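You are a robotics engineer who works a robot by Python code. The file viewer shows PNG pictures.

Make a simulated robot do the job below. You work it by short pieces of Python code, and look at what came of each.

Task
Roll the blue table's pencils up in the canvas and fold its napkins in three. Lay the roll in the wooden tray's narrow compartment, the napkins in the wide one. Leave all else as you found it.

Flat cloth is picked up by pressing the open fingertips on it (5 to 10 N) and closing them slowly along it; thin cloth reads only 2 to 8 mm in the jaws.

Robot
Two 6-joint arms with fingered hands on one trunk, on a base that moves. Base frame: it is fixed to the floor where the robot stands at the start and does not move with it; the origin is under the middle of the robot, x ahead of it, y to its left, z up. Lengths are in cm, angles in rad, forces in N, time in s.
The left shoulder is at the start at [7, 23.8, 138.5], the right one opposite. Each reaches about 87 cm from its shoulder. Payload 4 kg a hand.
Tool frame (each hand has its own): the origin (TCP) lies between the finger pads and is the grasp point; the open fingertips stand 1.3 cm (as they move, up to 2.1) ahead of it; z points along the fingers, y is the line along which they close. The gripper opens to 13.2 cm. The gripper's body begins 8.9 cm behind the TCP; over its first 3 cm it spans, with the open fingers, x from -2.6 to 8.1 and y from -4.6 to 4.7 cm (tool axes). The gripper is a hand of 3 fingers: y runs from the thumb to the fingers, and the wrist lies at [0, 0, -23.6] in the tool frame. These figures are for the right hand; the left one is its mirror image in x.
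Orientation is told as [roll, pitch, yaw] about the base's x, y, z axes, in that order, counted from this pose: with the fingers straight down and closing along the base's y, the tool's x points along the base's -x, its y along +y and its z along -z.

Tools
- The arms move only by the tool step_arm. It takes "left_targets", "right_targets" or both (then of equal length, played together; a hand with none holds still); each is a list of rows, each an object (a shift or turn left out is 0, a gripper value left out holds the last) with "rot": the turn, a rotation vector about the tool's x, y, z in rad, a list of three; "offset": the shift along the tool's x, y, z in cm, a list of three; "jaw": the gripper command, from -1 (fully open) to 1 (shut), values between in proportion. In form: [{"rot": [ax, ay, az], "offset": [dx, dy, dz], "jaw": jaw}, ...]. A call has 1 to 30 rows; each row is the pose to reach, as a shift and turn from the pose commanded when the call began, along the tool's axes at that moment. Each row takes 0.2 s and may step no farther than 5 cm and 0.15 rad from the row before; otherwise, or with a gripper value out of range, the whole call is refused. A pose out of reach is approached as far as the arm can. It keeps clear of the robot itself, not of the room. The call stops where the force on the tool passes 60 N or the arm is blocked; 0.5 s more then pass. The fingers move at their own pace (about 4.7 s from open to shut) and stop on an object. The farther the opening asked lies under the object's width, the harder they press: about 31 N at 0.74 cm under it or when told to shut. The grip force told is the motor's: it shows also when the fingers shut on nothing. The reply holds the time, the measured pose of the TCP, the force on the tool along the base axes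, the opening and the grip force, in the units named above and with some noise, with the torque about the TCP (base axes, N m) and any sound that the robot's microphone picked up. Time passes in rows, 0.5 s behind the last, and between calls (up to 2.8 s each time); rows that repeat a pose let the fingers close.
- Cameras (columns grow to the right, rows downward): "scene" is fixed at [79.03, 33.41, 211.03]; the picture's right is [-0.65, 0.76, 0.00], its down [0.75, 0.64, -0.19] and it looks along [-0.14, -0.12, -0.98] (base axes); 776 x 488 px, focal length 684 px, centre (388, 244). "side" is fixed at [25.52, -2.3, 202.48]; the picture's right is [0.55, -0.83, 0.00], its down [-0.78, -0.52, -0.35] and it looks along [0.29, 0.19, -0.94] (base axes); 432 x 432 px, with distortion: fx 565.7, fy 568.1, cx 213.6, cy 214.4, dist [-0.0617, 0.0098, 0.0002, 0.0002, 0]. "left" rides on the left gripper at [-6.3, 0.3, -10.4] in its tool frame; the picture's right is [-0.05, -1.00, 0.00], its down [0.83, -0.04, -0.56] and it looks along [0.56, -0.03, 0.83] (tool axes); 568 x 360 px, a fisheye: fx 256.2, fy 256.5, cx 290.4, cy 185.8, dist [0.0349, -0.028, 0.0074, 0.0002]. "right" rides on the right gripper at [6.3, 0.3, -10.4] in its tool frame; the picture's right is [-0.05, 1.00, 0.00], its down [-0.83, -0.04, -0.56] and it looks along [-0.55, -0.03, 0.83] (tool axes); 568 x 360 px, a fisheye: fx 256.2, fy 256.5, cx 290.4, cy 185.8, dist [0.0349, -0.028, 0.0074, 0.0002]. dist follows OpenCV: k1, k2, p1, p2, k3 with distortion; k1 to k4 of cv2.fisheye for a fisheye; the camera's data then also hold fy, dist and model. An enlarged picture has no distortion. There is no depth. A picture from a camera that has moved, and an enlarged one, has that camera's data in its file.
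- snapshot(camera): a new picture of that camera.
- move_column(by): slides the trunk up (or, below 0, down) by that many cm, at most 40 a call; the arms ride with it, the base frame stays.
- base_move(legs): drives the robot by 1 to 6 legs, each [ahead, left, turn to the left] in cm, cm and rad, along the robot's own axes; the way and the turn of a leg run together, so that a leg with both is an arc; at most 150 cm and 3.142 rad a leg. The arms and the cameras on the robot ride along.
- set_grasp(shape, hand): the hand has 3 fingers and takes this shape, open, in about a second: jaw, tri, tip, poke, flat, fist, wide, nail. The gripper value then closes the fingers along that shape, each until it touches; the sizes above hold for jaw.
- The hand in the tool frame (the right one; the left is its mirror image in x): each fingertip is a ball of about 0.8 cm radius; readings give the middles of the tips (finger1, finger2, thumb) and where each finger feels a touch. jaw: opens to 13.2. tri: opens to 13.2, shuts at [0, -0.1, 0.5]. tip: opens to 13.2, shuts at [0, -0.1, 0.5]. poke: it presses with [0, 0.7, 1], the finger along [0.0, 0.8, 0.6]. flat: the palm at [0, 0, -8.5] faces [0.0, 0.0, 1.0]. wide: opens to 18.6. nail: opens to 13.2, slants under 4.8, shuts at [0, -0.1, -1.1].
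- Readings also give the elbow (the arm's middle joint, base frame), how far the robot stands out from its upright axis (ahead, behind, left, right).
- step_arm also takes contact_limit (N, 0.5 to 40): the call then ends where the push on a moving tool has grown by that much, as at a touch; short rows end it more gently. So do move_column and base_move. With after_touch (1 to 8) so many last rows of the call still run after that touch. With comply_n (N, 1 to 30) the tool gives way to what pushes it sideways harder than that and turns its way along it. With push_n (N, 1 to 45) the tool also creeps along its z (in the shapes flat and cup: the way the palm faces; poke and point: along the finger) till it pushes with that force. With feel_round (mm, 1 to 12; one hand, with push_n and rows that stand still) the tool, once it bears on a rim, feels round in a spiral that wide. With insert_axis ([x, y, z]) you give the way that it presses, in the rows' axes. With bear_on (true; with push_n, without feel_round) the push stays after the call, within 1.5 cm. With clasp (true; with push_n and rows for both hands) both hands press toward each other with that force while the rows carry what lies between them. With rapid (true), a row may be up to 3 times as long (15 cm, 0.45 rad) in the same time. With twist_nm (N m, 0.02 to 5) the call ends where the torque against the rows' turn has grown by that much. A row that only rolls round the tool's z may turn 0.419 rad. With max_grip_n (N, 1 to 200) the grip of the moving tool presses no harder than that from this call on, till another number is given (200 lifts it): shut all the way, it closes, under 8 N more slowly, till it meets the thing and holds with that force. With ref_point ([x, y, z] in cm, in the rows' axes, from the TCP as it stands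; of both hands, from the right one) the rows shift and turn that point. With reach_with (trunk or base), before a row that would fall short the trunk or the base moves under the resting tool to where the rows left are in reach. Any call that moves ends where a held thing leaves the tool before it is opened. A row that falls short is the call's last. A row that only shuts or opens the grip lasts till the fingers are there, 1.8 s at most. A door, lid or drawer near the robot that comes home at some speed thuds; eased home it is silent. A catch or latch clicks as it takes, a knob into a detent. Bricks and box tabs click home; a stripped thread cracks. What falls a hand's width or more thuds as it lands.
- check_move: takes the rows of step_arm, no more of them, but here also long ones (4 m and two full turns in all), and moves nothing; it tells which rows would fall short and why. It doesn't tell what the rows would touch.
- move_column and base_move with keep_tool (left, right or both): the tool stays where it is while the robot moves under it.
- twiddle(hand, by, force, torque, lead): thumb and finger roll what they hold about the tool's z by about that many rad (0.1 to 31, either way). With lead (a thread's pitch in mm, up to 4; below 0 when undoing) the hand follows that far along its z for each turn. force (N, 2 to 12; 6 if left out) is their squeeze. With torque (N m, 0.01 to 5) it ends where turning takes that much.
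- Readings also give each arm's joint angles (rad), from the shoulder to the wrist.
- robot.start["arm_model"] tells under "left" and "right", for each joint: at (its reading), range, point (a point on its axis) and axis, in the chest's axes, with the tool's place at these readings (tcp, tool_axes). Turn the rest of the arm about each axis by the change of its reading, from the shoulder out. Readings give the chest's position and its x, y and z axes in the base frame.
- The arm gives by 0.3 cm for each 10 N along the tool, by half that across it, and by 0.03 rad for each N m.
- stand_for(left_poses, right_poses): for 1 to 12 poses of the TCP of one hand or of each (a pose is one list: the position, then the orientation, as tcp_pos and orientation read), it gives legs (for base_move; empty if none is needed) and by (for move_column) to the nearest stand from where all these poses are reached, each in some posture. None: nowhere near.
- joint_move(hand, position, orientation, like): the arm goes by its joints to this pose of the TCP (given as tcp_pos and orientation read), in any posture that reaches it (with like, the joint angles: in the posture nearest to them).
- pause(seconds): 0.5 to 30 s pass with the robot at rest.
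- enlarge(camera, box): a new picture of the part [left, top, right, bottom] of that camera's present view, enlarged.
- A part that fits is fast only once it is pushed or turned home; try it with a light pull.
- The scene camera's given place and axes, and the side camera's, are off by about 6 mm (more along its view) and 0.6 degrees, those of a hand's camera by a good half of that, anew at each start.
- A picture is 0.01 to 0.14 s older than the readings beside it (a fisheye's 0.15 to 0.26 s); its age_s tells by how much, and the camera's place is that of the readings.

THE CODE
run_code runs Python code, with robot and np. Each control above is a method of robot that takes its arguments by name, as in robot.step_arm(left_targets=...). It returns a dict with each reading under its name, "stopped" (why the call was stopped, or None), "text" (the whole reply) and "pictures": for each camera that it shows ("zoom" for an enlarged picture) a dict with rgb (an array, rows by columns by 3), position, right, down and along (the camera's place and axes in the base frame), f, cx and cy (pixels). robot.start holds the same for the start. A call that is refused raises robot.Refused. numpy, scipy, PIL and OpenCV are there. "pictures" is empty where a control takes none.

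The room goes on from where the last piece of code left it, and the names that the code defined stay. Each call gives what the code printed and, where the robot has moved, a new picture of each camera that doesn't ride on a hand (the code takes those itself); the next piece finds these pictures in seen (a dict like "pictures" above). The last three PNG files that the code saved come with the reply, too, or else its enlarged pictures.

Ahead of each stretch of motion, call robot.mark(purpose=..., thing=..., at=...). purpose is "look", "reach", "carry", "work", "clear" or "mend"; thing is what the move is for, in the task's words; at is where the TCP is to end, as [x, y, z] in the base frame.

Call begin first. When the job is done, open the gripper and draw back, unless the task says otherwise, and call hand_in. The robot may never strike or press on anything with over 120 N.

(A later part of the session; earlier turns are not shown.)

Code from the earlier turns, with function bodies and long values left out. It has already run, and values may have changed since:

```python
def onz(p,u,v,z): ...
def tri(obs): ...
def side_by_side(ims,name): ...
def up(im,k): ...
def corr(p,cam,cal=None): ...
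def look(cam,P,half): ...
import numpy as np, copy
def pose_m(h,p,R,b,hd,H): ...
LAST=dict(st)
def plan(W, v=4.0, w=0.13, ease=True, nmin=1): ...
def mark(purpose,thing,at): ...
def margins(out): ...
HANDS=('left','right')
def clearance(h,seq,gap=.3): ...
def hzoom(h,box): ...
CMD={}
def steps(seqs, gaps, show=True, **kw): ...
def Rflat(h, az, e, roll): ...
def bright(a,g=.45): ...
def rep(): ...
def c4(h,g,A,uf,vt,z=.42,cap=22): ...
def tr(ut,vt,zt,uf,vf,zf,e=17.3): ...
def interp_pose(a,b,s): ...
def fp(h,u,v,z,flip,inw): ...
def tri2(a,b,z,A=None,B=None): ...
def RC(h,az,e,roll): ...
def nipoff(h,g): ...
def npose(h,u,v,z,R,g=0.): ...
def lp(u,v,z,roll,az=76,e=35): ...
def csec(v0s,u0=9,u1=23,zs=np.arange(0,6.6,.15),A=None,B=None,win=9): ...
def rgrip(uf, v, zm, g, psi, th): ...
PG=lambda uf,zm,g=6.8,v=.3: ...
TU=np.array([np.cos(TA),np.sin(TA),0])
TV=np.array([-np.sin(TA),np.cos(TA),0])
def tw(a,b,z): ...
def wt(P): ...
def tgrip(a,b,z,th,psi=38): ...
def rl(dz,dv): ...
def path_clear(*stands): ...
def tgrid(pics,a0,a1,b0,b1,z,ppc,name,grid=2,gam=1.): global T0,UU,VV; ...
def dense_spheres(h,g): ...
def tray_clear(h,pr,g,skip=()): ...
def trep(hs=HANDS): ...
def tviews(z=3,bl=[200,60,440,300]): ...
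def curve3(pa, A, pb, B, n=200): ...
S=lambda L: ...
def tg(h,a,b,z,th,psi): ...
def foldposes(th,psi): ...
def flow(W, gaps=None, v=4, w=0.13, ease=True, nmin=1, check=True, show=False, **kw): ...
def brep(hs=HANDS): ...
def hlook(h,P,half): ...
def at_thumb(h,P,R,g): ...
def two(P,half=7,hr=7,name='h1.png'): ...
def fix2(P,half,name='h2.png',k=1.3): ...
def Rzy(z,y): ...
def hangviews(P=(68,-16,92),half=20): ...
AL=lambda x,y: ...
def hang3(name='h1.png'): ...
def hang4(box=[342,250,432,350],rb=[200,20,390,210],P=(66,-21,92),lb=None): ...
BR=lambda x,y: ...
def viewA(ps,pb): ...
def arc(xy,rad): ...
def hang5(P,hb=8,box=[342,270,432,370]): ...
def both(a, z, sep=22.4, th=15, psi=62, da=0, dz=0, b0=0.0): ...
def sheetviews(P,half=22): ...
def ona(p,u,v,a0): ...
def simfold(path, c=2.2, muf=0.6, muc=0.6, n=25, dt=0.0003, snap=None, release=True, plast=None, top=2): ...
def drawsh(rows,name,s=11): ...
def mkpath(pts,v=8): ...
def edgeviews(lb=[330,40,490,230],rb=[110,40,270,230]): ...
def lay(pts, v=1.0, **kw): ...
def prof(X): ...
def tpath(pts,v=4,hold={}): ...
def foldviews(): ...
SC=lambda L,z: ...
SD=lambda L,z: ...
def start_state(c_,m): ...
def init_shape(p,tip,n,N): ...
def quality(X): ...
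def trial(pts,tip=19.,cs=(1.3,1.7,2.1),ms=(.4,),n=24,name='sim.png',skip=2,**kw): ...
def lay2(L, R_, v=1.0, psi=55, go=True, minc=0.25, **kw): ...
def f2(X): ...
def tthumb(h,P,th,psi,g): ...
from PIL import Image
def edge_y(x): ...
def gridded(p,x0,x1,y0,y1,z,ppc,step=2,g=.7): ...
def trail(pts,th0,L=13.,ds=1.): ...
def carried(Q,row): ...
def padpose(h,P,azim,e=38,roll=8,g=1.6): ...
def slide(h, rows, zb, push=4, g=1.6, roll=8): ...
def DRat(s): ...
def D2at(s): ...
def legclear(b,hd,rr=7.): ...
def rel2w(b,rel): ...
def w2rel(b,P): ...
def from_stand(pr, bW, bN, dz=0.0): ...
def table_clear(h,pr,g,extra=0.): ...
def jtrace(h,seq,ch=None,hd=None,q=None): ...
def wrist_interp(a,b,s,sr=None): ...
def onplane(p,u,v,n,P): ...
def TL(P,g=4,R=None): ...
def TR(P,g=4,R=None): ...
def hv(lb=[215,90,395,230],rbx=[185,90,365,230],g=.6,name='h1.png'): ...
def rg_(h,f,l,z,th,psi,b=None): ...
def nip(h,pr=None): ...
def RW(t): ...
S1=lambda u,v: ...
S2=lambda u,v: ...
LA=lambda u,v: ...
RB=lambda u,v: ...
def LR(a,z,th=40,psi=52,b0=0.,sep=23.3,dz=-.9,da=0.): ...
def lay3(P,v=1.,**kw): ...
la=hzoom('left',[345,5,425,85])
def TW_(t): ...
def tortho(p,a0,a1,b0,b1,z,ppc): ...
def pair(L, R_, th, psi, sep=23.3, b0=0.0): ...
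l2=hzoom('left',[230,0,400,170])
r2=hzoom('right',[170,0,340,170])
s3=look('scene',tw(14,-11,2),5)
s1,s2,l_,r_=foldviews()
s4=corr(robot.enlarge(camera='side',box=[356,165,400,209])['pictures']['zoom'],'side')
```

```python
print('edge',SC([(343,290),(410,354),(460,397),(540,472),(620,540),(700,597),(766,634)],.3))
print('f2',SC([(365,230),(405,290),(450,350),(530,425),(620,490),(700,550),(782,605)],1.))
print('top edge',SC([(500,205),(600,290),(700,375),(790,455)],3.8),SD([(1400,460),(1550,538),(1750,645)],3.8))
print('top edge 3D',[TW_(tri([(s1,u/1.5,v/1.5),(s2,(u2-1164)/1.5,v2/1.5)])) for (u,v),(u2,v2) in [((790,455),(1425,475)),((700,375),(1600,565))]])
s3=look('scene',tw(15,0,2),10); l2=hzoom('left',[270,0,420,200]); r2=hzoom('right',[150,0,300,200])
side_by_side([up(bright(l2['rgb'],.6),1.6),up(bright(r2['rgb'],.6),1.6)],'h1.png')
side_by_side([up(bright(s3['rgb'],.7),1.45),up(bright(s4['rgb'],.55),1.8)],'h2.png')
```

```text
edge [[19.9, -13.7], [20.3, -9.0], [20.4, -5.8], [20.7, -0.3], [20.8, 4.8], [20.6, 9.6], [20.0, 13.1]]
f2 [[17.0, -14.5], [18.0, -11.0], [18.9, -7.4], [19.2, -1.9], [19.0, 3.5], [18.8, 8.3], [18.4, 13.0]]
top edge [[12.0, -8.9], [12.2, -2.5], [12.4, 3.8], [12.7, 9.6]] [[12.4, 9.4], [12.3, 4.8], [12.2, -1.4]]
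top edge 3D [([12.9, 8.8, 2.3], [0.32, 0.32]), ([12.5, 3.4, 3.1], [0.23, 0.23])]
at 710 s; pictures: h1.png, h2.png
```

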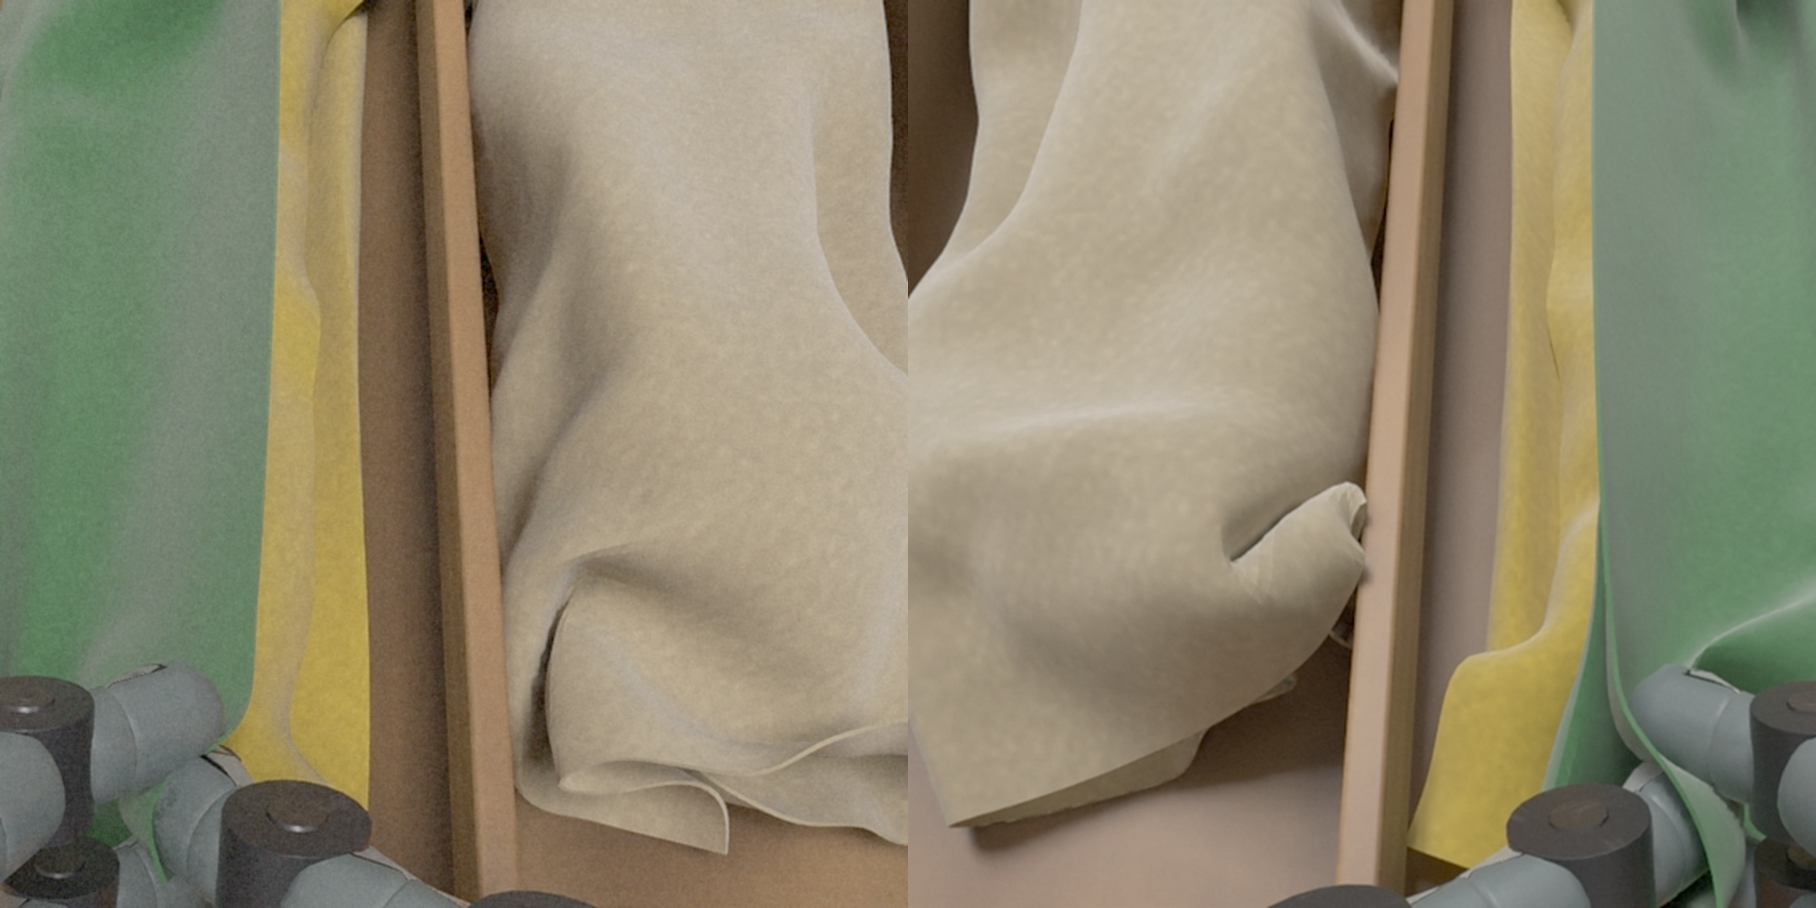

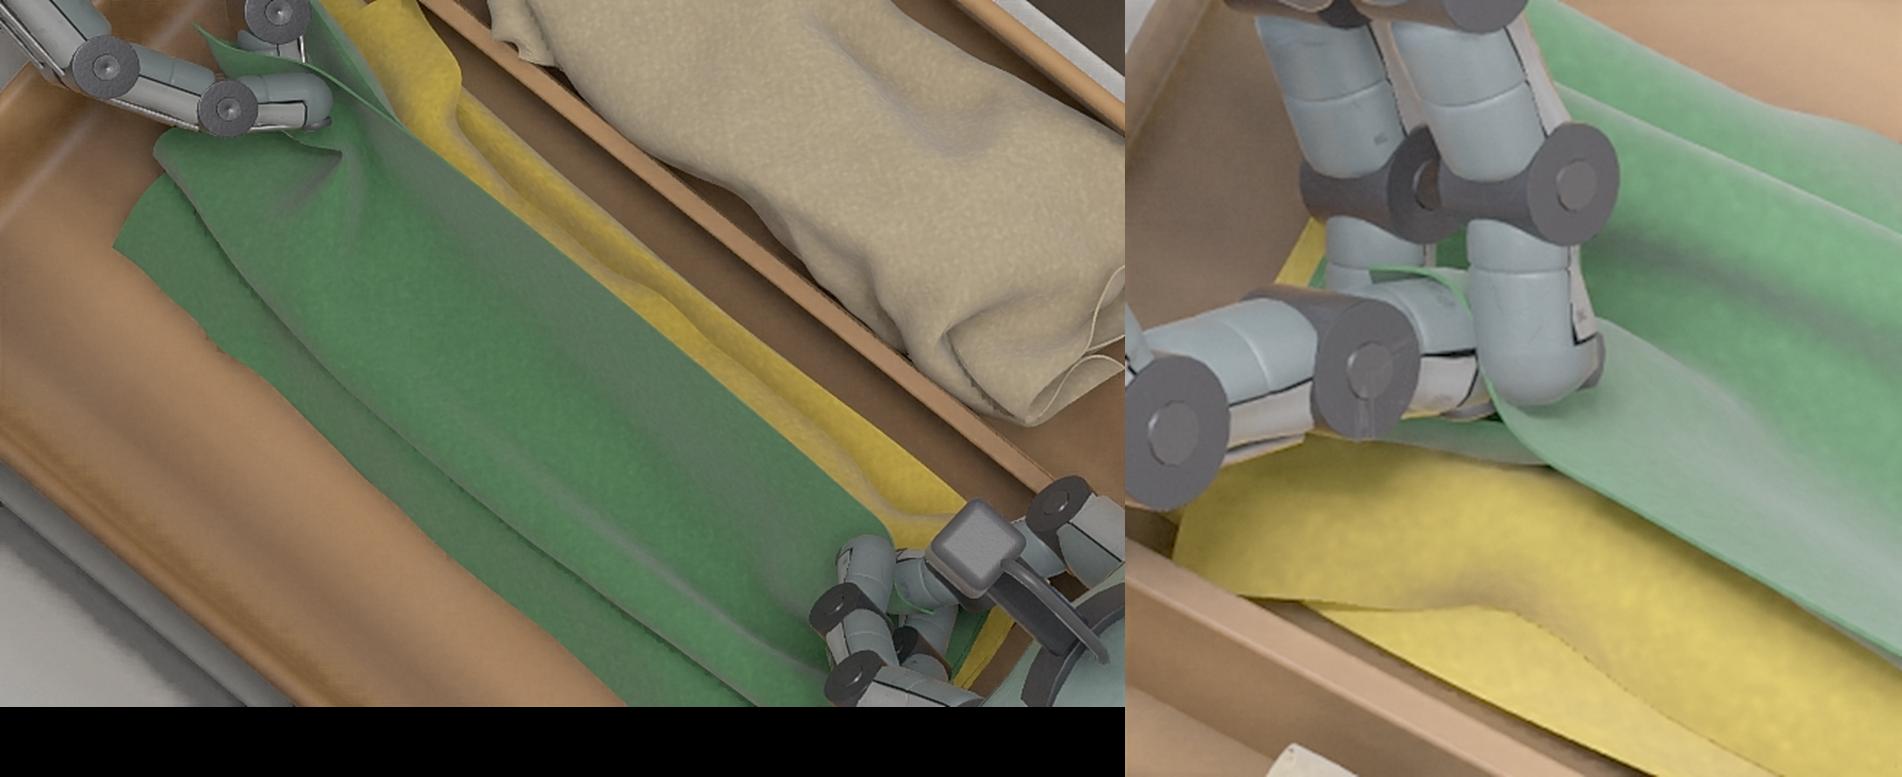

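```python
def open_rows(g1,n,dz,da=0.):
    seq={}; G=[]
    for h in HANDS:
        p,R=CMD[h]; seq[h]=[]
        for i in range(n):
            s=min(1,(i+1)/(n-1)); seq[h].append((p-R[:,1]*(g1/2+.35)*s+np.array([0,0,dz[h]*s])+TU*da*s,R))
    return seq
seq=open_rows(2.0,6,{'left':.45,'right':1.1})
print({h:[tray_clear(h,x,2.0*min(1,(i+1)/5)) for i,x in enumerate(seq[h])][-2:] for h in HANDS})
assert all(tray_clear(h,x,2.0*min(1,(i+1)/5))[0]>.2 for h in HANDS for i,x in enumerate(seq[h]))
mark('clear','green napkin',tw(11,15.5,9))
steps(seq,{h:[2.0]*6 for h in HANDS},show=False); trep()
s1,s2,l_,r_=foldviews()
```

```text
{'left': [(0.3, 'div', 34), (0.3, 'div', 34)], 'right': [(0.23, 'div', 34), (0.23, 'div', 34)]}
left None gap 2.26 grip 0.1 [[13.49, 10.76, 5.21], [13.75, 12.3, 3.41], [9.86, 11.63, 3.64]] F [-0.7, -0.4, -0.2]
right None gap 2.09 grip 0.0 [[13.5, -10.76, 5.01], [13.92, -12.39, 3.33], [10.13, -11.6, 3.36]] F [-1.1, 0.0, -0.8]
at 712 s; pictures: scene, side, h1.png, h2.png
```

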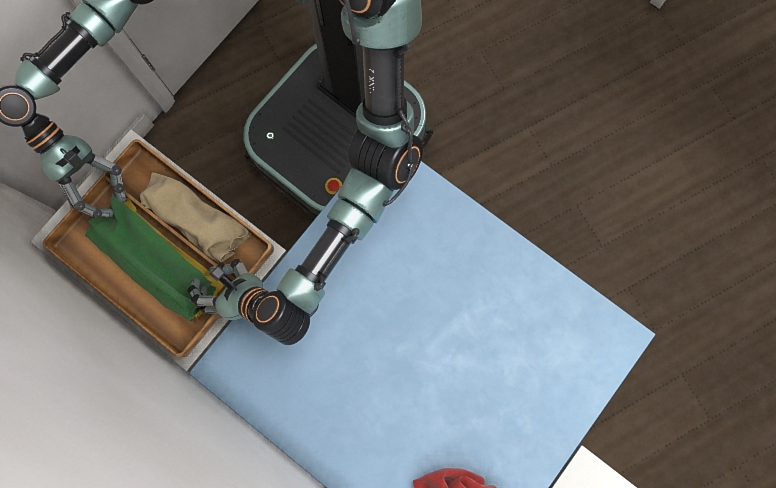

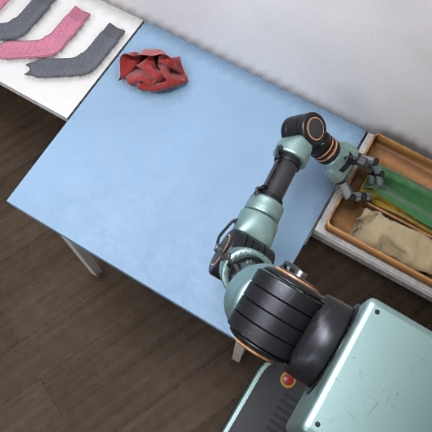

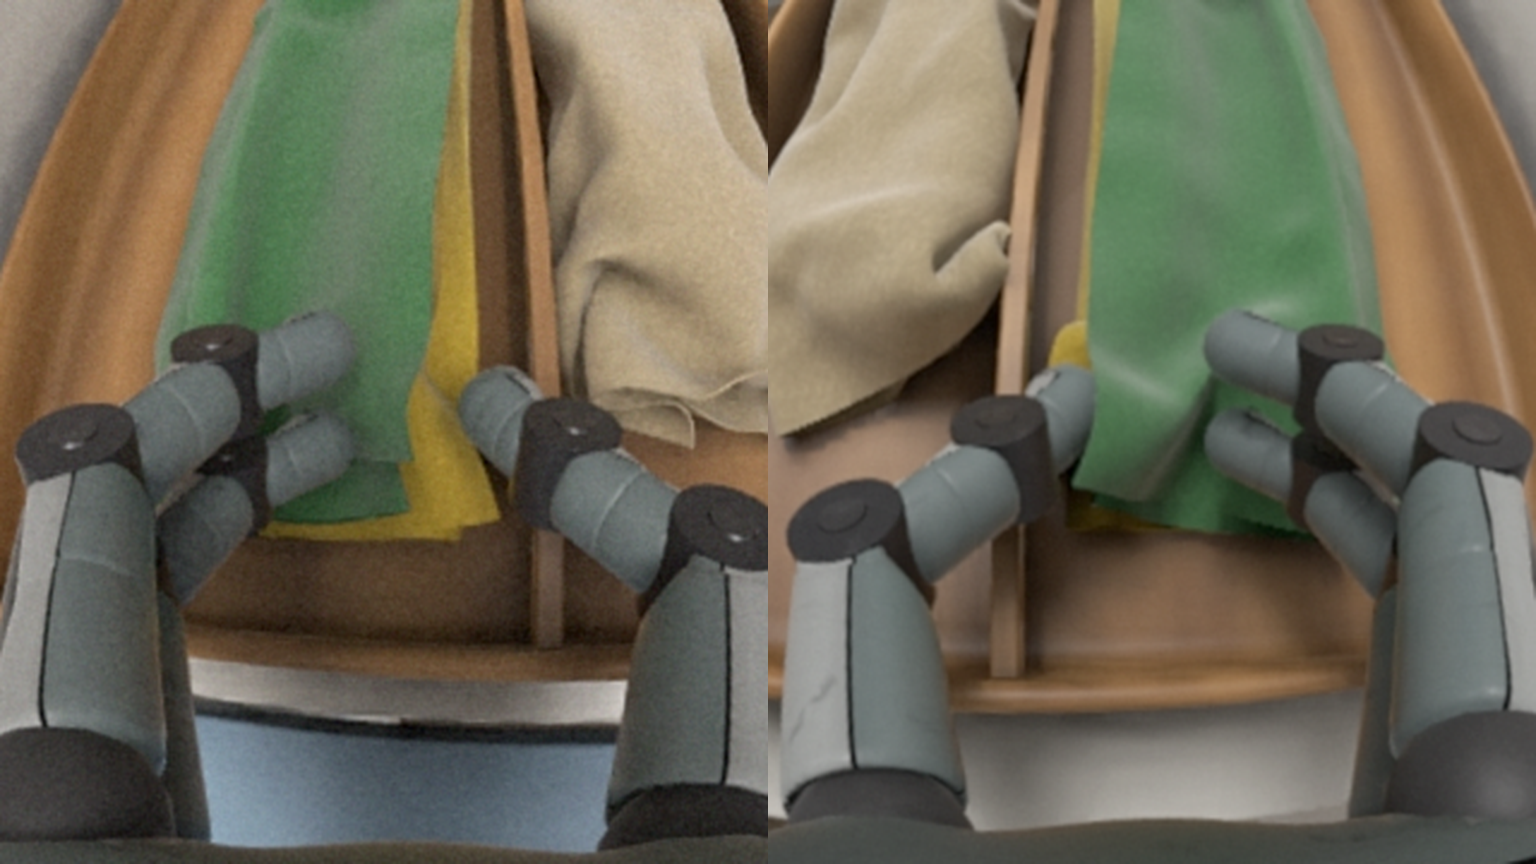

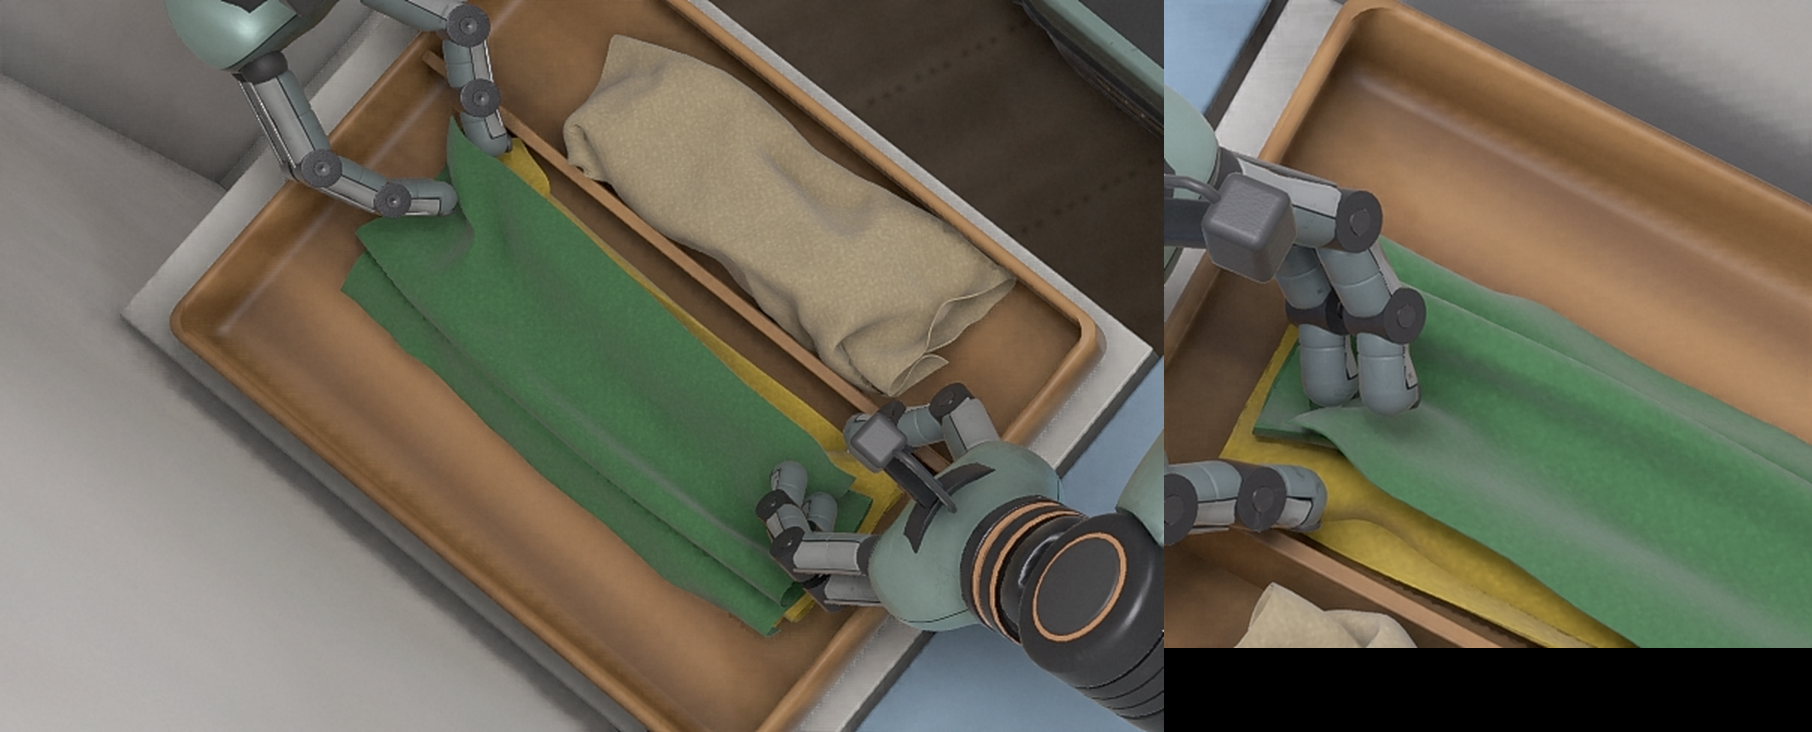

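```python
ra=corr(robot.enlarge(camera='scene',box=[405,440,505,488])['pictures']['zoom'],'scene'); rc=corr(robot.enlarge(camera='side',box=[116,34,194,112])['pictures']['zoom'],'side')
Image.fromarray(up(bright(ra['rgb'],.7),2)).save('h1.png'); Image.fromarray(up(bright(rc['rgb'],.7),3)).save('h2.png'); print(ra['rgb'].shape,rc['rgb'].shape)
```

```text
(488, 776, 3) (432, 432, 3)
at 712 s; pictures: h1.png, h2.png
```

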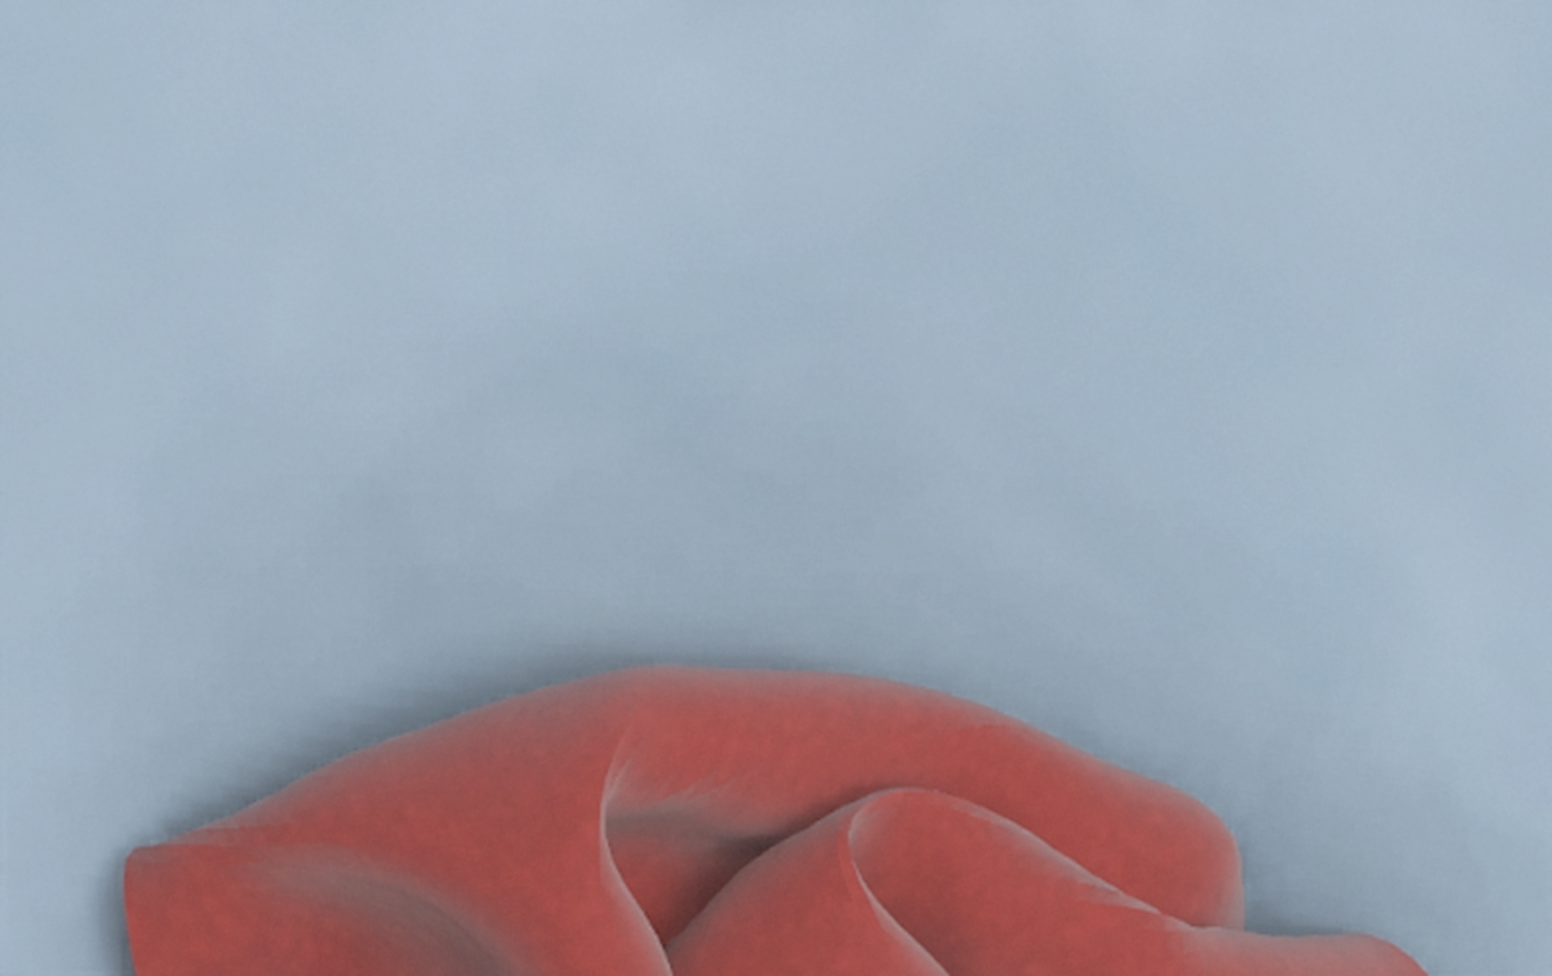

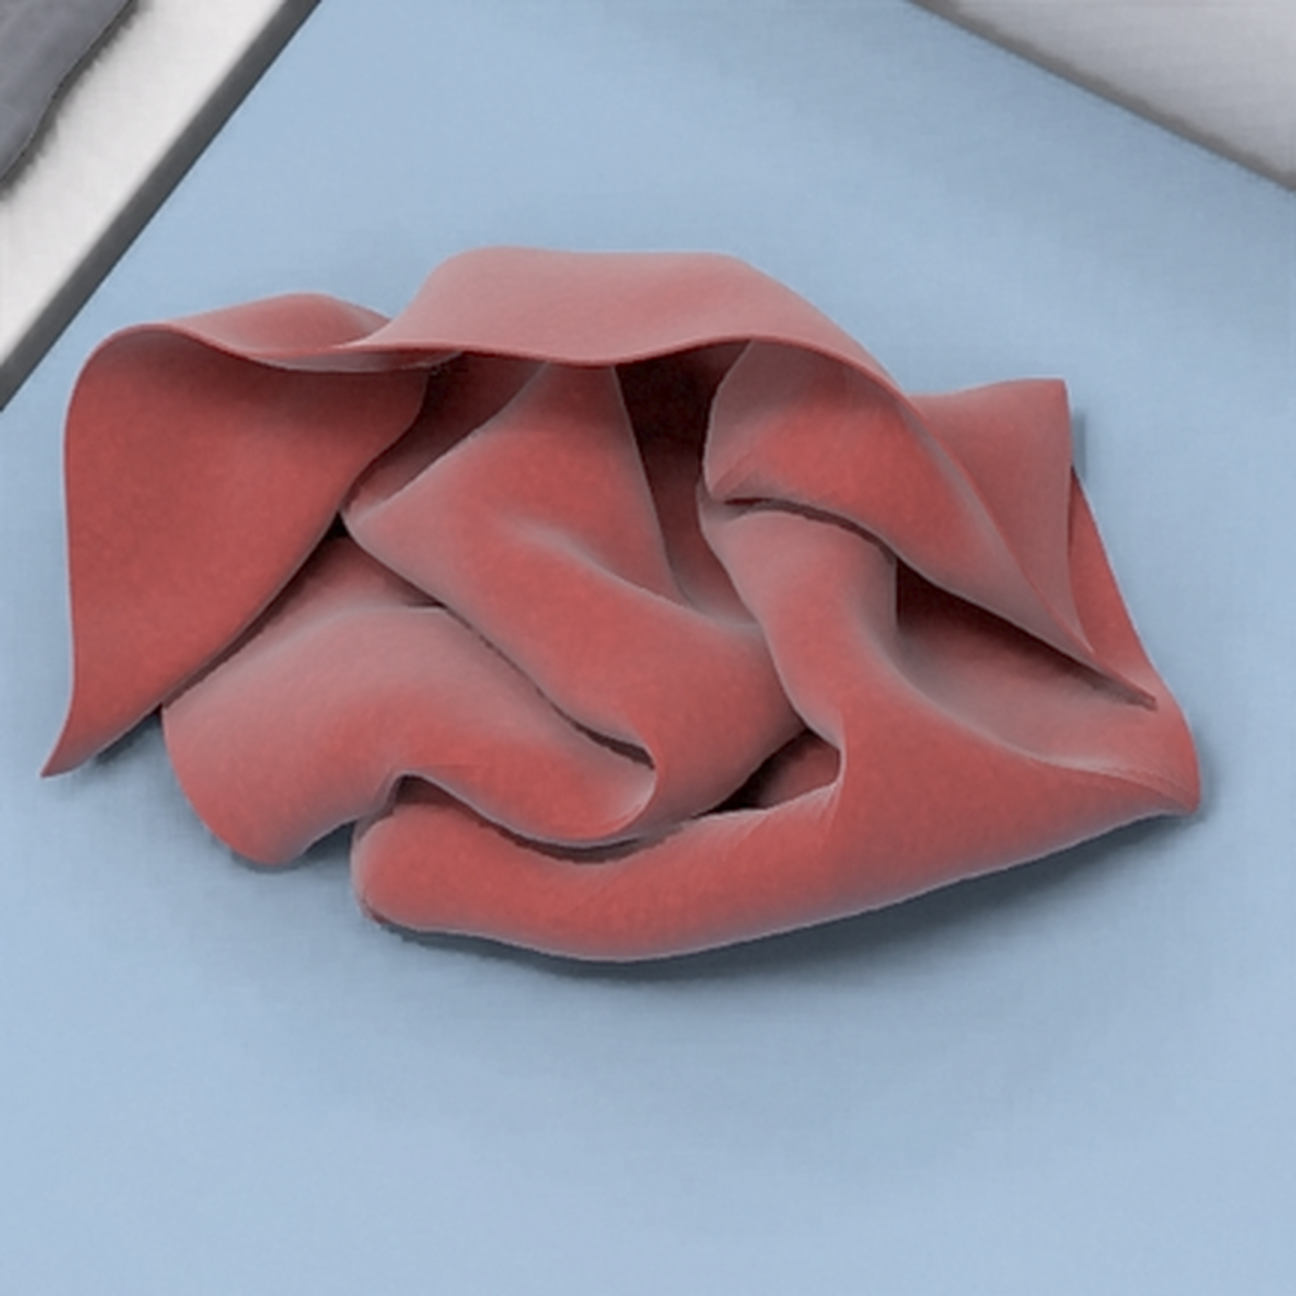

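```python
pl,Rl=CMD['left']; pr,Rr=CMD['right']
Lr=(np.array([73.,50,92.5]),Rflat('left',-35,25,0)); Rr1=(np.array([63.,-38,107]),Rflat('right',55,5,55))
Wl=[(pl+[0,0,2.2]+TV*.4,Rl),(pl+[-1,1.5,7],interp_pose((pl,Rl),Lr,.06)[1]),(np.array([84,14,97.]),interp_pose((pl,Rl),Lr,.45)[1]),(np.array([78,35,96.]),interp_pose((pl,Rl),Lr,.82)[1]),Lr]
Wr=[(pr+[0,0,2.2]-TU*.7-TV*.4,Rr),(pr+[-1.5,-1.5,7],interp_pose((pr,Rr),Rr1,.06)[1]),(np.array([78,-33,100.]),interp_pose((pr,Rr),Rr1,.45)[1]),(np.array([68,-36.5,105.]),interp_pose((pr,Rr),Rr1,.82)[1]),Rr1]
vv=[1,2.5,4,4,3.5]
out,kn=plan({'left':[CMD['left']]+Wl,'right':[CMD['right']]+Wr},vv,.13); print(len(out['left']),margins(out),[[tray_clear(h,x,2.2)[0] for x in out[h][:8]] for h in HANDS],clearance('left',out['left'],3)[:,[0,2]].min(0))
assert all(m[0]>.03 for m in margins(out).values())
mark('reach','red napkin',(81,62,82))
flow({'left':Wl,'right':Wr},{'left':lambda N,kn:[2.2]*5+[3.5]*(N-5),'right':lambda N,kn:[2.2]*5+[4]*(N-5)},v=vv)
la=hlook('left',(87,58,82),11); side_by_side([up(bright(la['rgb'],.75),2.4)],'h1.png')
s1,s2=fix2(tw(14,0,1.5),16,k=1.5)
```

```text
23 {'left': (0.0, 11, 9.84, [-1.15, 1.65, 0.0, 1.46, 2.31, 0.73, 1.4]), 'right': (0.0, 19, 14.41, [-1.1, 1.16, 0.0, 2.45, 2.86, -0.37, -2.44])} [[0.42, 1.14, 2.32, 4.65, 6.44, 7.35, 8.48, 9.66], [0.31, 0.92, 2.07, 4.32, 6.43, 7.96, 9.22, 10.37]] [ 3.272 10.526]
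Traceback (most recent call last):
  File "code329", line 7, in <module>
    assert all(m[0]>.03 for m in margins(out).values())
           ~~~^^^^^^^^^^^^^^^^^^^^^^^^^^^^^^^^^^^^^^^^^
AssertionError
at 712 s; pictures: none, as the robot has not moved
```

```python
print(LAST['left_joint angles'],LAST['right_joint angles'])
Lu=(pl+[-1,1.5,7],Rl); Ru=(pr+[-1.5,-1.5,7],Rr)
jtrace('left',[Lu]+[wrist_interp(Lu,Lr,s) for s in np.linspace(.1,1,10)])
for Rr1 in [(np.array([70.,-38,103]),Rflat('right',55,15,40)),(np.array([70.,-36,100]),Rflat('right',65,20,20))]:
    print(); jtrace('right',[Ru]+[wrist_interp(Ru,Rr1,s) for s in np.linspace(.2,1,5)])
```

```text
[0.271, 0.332, 0.0, 1.278, 1.203, -1.482, -0.211] [0.298, -0.042, 0.0, 1.3, 0.841, -1.461, -0.152]
[85.6 -2.7 91.7] [ 0.25  0.43  0.    1.48  1.3  -1.55 -0.04] 0.02
[86.9  0.3 92.1] [ 0.16  0.53  0.    1.53  1.39 -1.34  0.07] 0.0
[88.   4.1 92.4] [ 0.07  0.63  0.    1.57  1.48 -1.12  0.17] 0.0
[88.6  8.6 92.8] [-0.03  0.74  0.    1.6   1.56 -0.89  0.27] 0.0
[88.7 13.8 93.1] [-0.14  0.85  0.    1.62  1.65 -0.65  0.37] 0.0
[88.1 19.5 93.3] [-0.26  0.97  0.    1.62  1.75 -0.4   0.46] 0.01
[86.7 25.6 93.4] [-0.39  1.09  0.    1.62  1.9  -0.16  0.52] 0.01
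[84.6 31.9 93.4] [-0.54  1.22  0.    1.6   1.7   0.09  0.97] 0.02
[81.5 38.1 93.3] [-0.72  1.36  0.    1.57  1.96  0.33  1.  ] 0.02
[77.6 44.2 93. ] [-1.    1.57  0.    1.52  2.14  0.6   1.24] 0.14
[73.  50.  92.5] [-1.15  1.65  0.    1.46  2.31  0.73  1.4 ] 1.36

[ 86.5 -29.6  91.6] [ 0.27 -0.01  0.    1.55  0.86 -1.62  0.02] 0.02
[ 83.5 -30.8  93.4] [ 0.1   0.04  0.    1.78  0.95 -1.54  0.03] 0.01
[ 80.4 -32.3  95.5] [-0.06  0.13  0.    1.98  1.05 -1.4   0.04] 0.02
[ 77.1 -34.   97.8] [-0.24  0.26  0.    2.15  1.17 -1.2   0.04] 0.0
[ 73.7 -35.9 100.3] [-0.44  0.48  0.    2.3   1.32 -0.89  0.  ] 0.0
[ 70. -38. 103.] [-0.71  0.84  0.    2.42  1.6  -0.4  -0.18] 0.01

[ 86.5 -29.6  91.6] [ 0.27 -0.01  0.    1.55  0.86 -1.62  0.02] 0.02
[ 83.2 -30.5  93.1] [ 0.13  0.04  0.    1.75  0.96 -1.57  0.08] 0.01
[ 80.  -31.7  94.7] [-0.02  0.11  0.    1.92  1.06 -1.49  0.13] 0.01
[ 76.7 -32.9  96.4] [-0.17  0.22  0.    2.07  1.18 -1.35  0.18] 0.01
[ 73.4 -34.4  98.2] [-0.33  0.37  0.    2.2   1.31 -1.14  0.2 ] 0.02
[ 70. -36. 100.] [-0.53  0.6   0.    2.32  1.49 -0.84  0.16] 0.0
at 712 s; pictures: none, as the robot has not moved
```

```python
for nm,q,zs in [('Ra',(42,777),(80.5,82)),('Rb',(300,352),(84,86)),('fold',(1155,705),(82,84)),('Rc',(1065,380),(82,84))]: print(nm,[onz(rc,q[0]/3,q[1]/3,z).round(1).tolist() for z in zs])
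PS=[('left',(81,62,82.5),Rflat('left',0,28,0)),('left',(81,62,82.5),Rflat('left',25,28,0)),('left',(86,62,86),Rflat('left',40,20,80)),('right',(90,50,83.5),Rflat('right',50,30,70)),('right',(93.5,53,83.5),Rflat('right',75,30,30)),('right',(88,50,84),Rflat('right',85,25,0))]
res=[]
for x in (14,18,22,26,30):
  for y in (30,33,36,39,42,46,50):
    for hd in (0,.15,.3,.45):
      lc=legclear((x,y),hd)
      if lc<3: continue
      for H in (118,124,131.5):
        m=[round(float(pose_m(h,p,R,(x,y),hd,H)),2) for h,p,R in PS]; res.append((min(m),x,y,hd,H,round(lc,1),m))
res.sort(reverse=True)
for r_ in res[:8]: print(r_)
print(); 
for r_ in [r_ for r_ in res if r_[4]==131.5][:8]: print(r_)
```

```text
Ra [[80.1, 63.3, 80.5], [79.4, 62.4, 82.0]]
Rb [[86.8, 62.6, 84.0], [85.7, 61.5, 86.0]]
fold [[89.7, 49.0, 82.0], [88.7, 48.1, 84.0]]
Rc [[93.9, 53.5, 82.0], [92.7, 52.5, 84.0]]
(-0.05, 22, 33, 0.3, 118, 3.1, [-0.05, 0.19, 0.32, -0.02, 0.21, 0.25])
(-0.06, 22, 30, 0.3, 118, 5.7, [0.03, 0.27, 0.39, -0.06, 0.17, 0.2])
(-0.09, 26, 30, 0.45, 124, 3.9, [-0.09, 0.12, 0.25, 0.01, 0.24, 0.27])
(-0.1, 22, 30, 0.45, 124, 6.2, [-0.1, 0.12, 0.14, 0.09, 0.31, 0.33])
(-0.12, 26, 30, 0.3, 124, 4.5, [0.07, 0.28, 0.37, -0.12, 0.13, 0.15])
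(-0.13, 26, 30, 0.45, 118, 3.9, [-0.13, 0.12, 0.25, -0.0, 0.24, 0.28])
(-0.13, 22, 30, 0.45, 118, 6.2, [-0.13, 0.11, 0.24, 0.08, 0.31, 0.34])
(-0.14, 30, 30, 0.3, 131.5, 4.3, [0.11, 0.3, 0.36, -0.14, 0.1, 0.1])

(-0.14, 30, 30, 0.3, 131.5, 4.3, [0.11, 0.3, 0.36, -0.14, 0.1, 0.1])
(-1.02, 30, 33, 0.15, 131.5, 3.4, [0.18, 0.4, 0.44, -0.2, -1.02, 0.06])
(-1.02, 26, 30, 0.45, 131.5, 3.9, [-0.05, 0.14, -1.02, 0.04, 0.25, 0.27])
(-1.07, 26, 30, 0.3, 131.5, 4.5, [0.09, 0.26, 0.32, -0.07, -1.07, 0.18])
(-1.08, 30, 30, 0.15, 131.5, 3.4, [0.26, 0.46, 0.5, -0.24, -1.08, 0.03])
(-1.12, 22, 33, 0.45, 131.5, 4.1, [-0.11, 0.08, -1.12, 0.15, -1.02, 0.24])
(-1.17, 30, 33, 0, 131.5, 4.8, [0.33, 0.57, 0.62, -0.29, -1.17, -1.06])
(-1.17, 26, 33, 0.15, 131.5, 3.5, [0.16, 0.36, 0.43, -0.13, -1.17, -1.06])
at 712 s; pictures: none, as the robot has not moved
```

```python
Lr=(np.array([85.,35,97]),Rflat('left',-45,35,0)); Rr1=(np.array([72.,-36,106]),Rflat('right',62,22,15))
Lu=(pl+[-.5,1.5,7],Rl); Ru=(pr+[-1.5,-1.5,7],Rr)
Wl=[(pl+[0,0,2.2]+TV*.4,Rl),Lu]+[wrist_interp(Lu,Lr,s) for s in(.25,.5,.75,1)]
Wr=[(pr+[0,0,2.2]-TU*.7-TV*.4,Rr),Ru]+[wrist_interp(Ru,Rr1,s) for s in(.25,.5,.75,1)]
vv=[1,2.5,4,4,4,4]
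out,kn=plan({'left':[CMD['left']]+Wl,'right':[CMD['right']]+Wr},vv,.13); print(len(out['left']),margins(out),[[tray_clear(h,x,2.2)[0] for x in out[h][:8]] for h in HANDS],clearance('left',out['left'],3)[:,[0,2]].min(0))
jtrace('left',out['left'][::2]);
```

```text
24 {'left': (0.23, 23, 0.02, [-0.16, 0.95, 0.0, 1.81, 0.07, -1.07, 2.77]), 'right': (0.05, 23, 0.02, [-0.43, 0.76, 0.0, 2.46, 1.34, -0.79, 0.64])} [[0.41, 1.12, 2.28, 4.68, 6.49, 6.87, 7.19, 7.54], [0.3, 0.9, 2.02, 4.39, 6.28, 7.18, 7.88, 8.45]] [3.265 3.19 ]
[86.6 -4.2 84.9] [ 0.28  0.33  0.    1.25  1.21 -1.48 -0.23] 0.01
[86.6 -3.8 87. ] [ 0.28  0.35  0.    1.32  1.23 -1.51 -0.17] 0.0
[86.1 -2.7 91.7] [ 0.27  0.43  0.    1.45  1.29 -1.56 -0.05] 0.0
[88.3 -0.8 92.9] [ 0.2   0.49  0.    1.54  1.33 -1.35  0.14] 0.01
[92.   1.9 93.6] [ 0.19  0.51  0.    1.55  1.28 -1.17  0.32] 0.01
[94.   5.4 94.5] [ 0.15  0.55  0.    1.6   1.2  -0.99  0.56] 0.01
[95.4 10.  95.2] [ 0.11  0.6   0.    1.63  1.06 -0.84  0.84] 0.0
[95.7 14.8 95.8] [ 0.06  0.65  0.    1.67  0.85 -0.74  1.21] 0.0
[94.7 20.  96.3] [ 0.01  0.72  0.    1.72  0.58 -0.7   1.64] 0.0
[93.1 25.1 96.7] [-0.02  0.78  0.    1.74  0.33 -0.76  2.04] 0.0
[90.3 29.7 96.9] [-0.07  0.83  0.    1.77  0.16 -0.88  2.39] 0.0
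[86.2 34.  97. ] [-0.14  0.93  0.    1.81  0.07 -1.03  2.7 ] 0.0
at 712 s; pictures: none, as the robot has not moved
```

```python
Lr=(np.array([84.,36,96]),Rflat('left',-45,35,25)); Rr1=(np.array([70.,-35,102]),Rflat('right',68,15,15))
Wl=[(pl+[0,0,2.2]+TV*.4,Rl),Lu]+[(lambda x,s:(x[0]-[2*np.sin(np.pi*s),0,0],x[1]))(wrist_interp(Lu,Lr,s),s) for s in(.25,.5,.75,1)]
Wr=[(pr+[0,0,2.2]-TU*.7-TV*.4,Rr),Ru]+[wrist_interp(Ru,Rr1,s) for s in(.25,.5,.75,1)]
out,kn=plan({'left':[CMD['left']]+Wl,'right':[CMD['right']]+Wr},vv,.13); print(len(out['left']),margins(out),clearance('left',out['left'],3)[:,[0,2]].min(0))
assert all(m[0]>.03 for m in margins(out).values())
mark('reach','red napkin',(85,61,87))
flow({'left':Wl,'right':Wr},{'left':lambda N,kn:[2.2]*5+[3.5]*(N-5),'right':lambda N,kn:[2.2]*5+[4]*(N-5)},v=vv)
la=hlook('left',(87,58,82),11); side_by_side([up(bright(la['rgb'],.75),2.2)],'h1.png')
s1,s2=fix2(tw(14,0,1.5),16,k=1.5)
```

```text
22 {'left': (0.45, 4, 0.02, [-0.21, 0.99, 0.0, 1.8, 0.07, -1.02, 2.39]), 'right': (0.12, 0, 0.02, [-0.5, 0.58, 0.0, 2.3, 1.61, -0.87, 0.15])} [3.263 6.826]
22 rows {'left': (0.45, 4, 0.02), 'right': (0.12, 0, 0.02)}
left None tcp [83.96, 36.05, 96.11] gap 3.59 grip 0.1 tips [[83.9, 38.5, 97.6], [82.3, 38.3, 95.8], [85.5, 34.1, 95.0]] F [0.5, 0.7, -0.4]
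right None tcp [69.95, -35.0, 102.12] gap 4.01 grip 0.2 tips [[72.5, -34.9, 103.7], [72.9, -35.8, 101.7], [67.4, -33.8, 101.3]] F [-0.3, 0.1, -0.7]
at 717 s; pictures: scene, side, h1.png, h2.png
```

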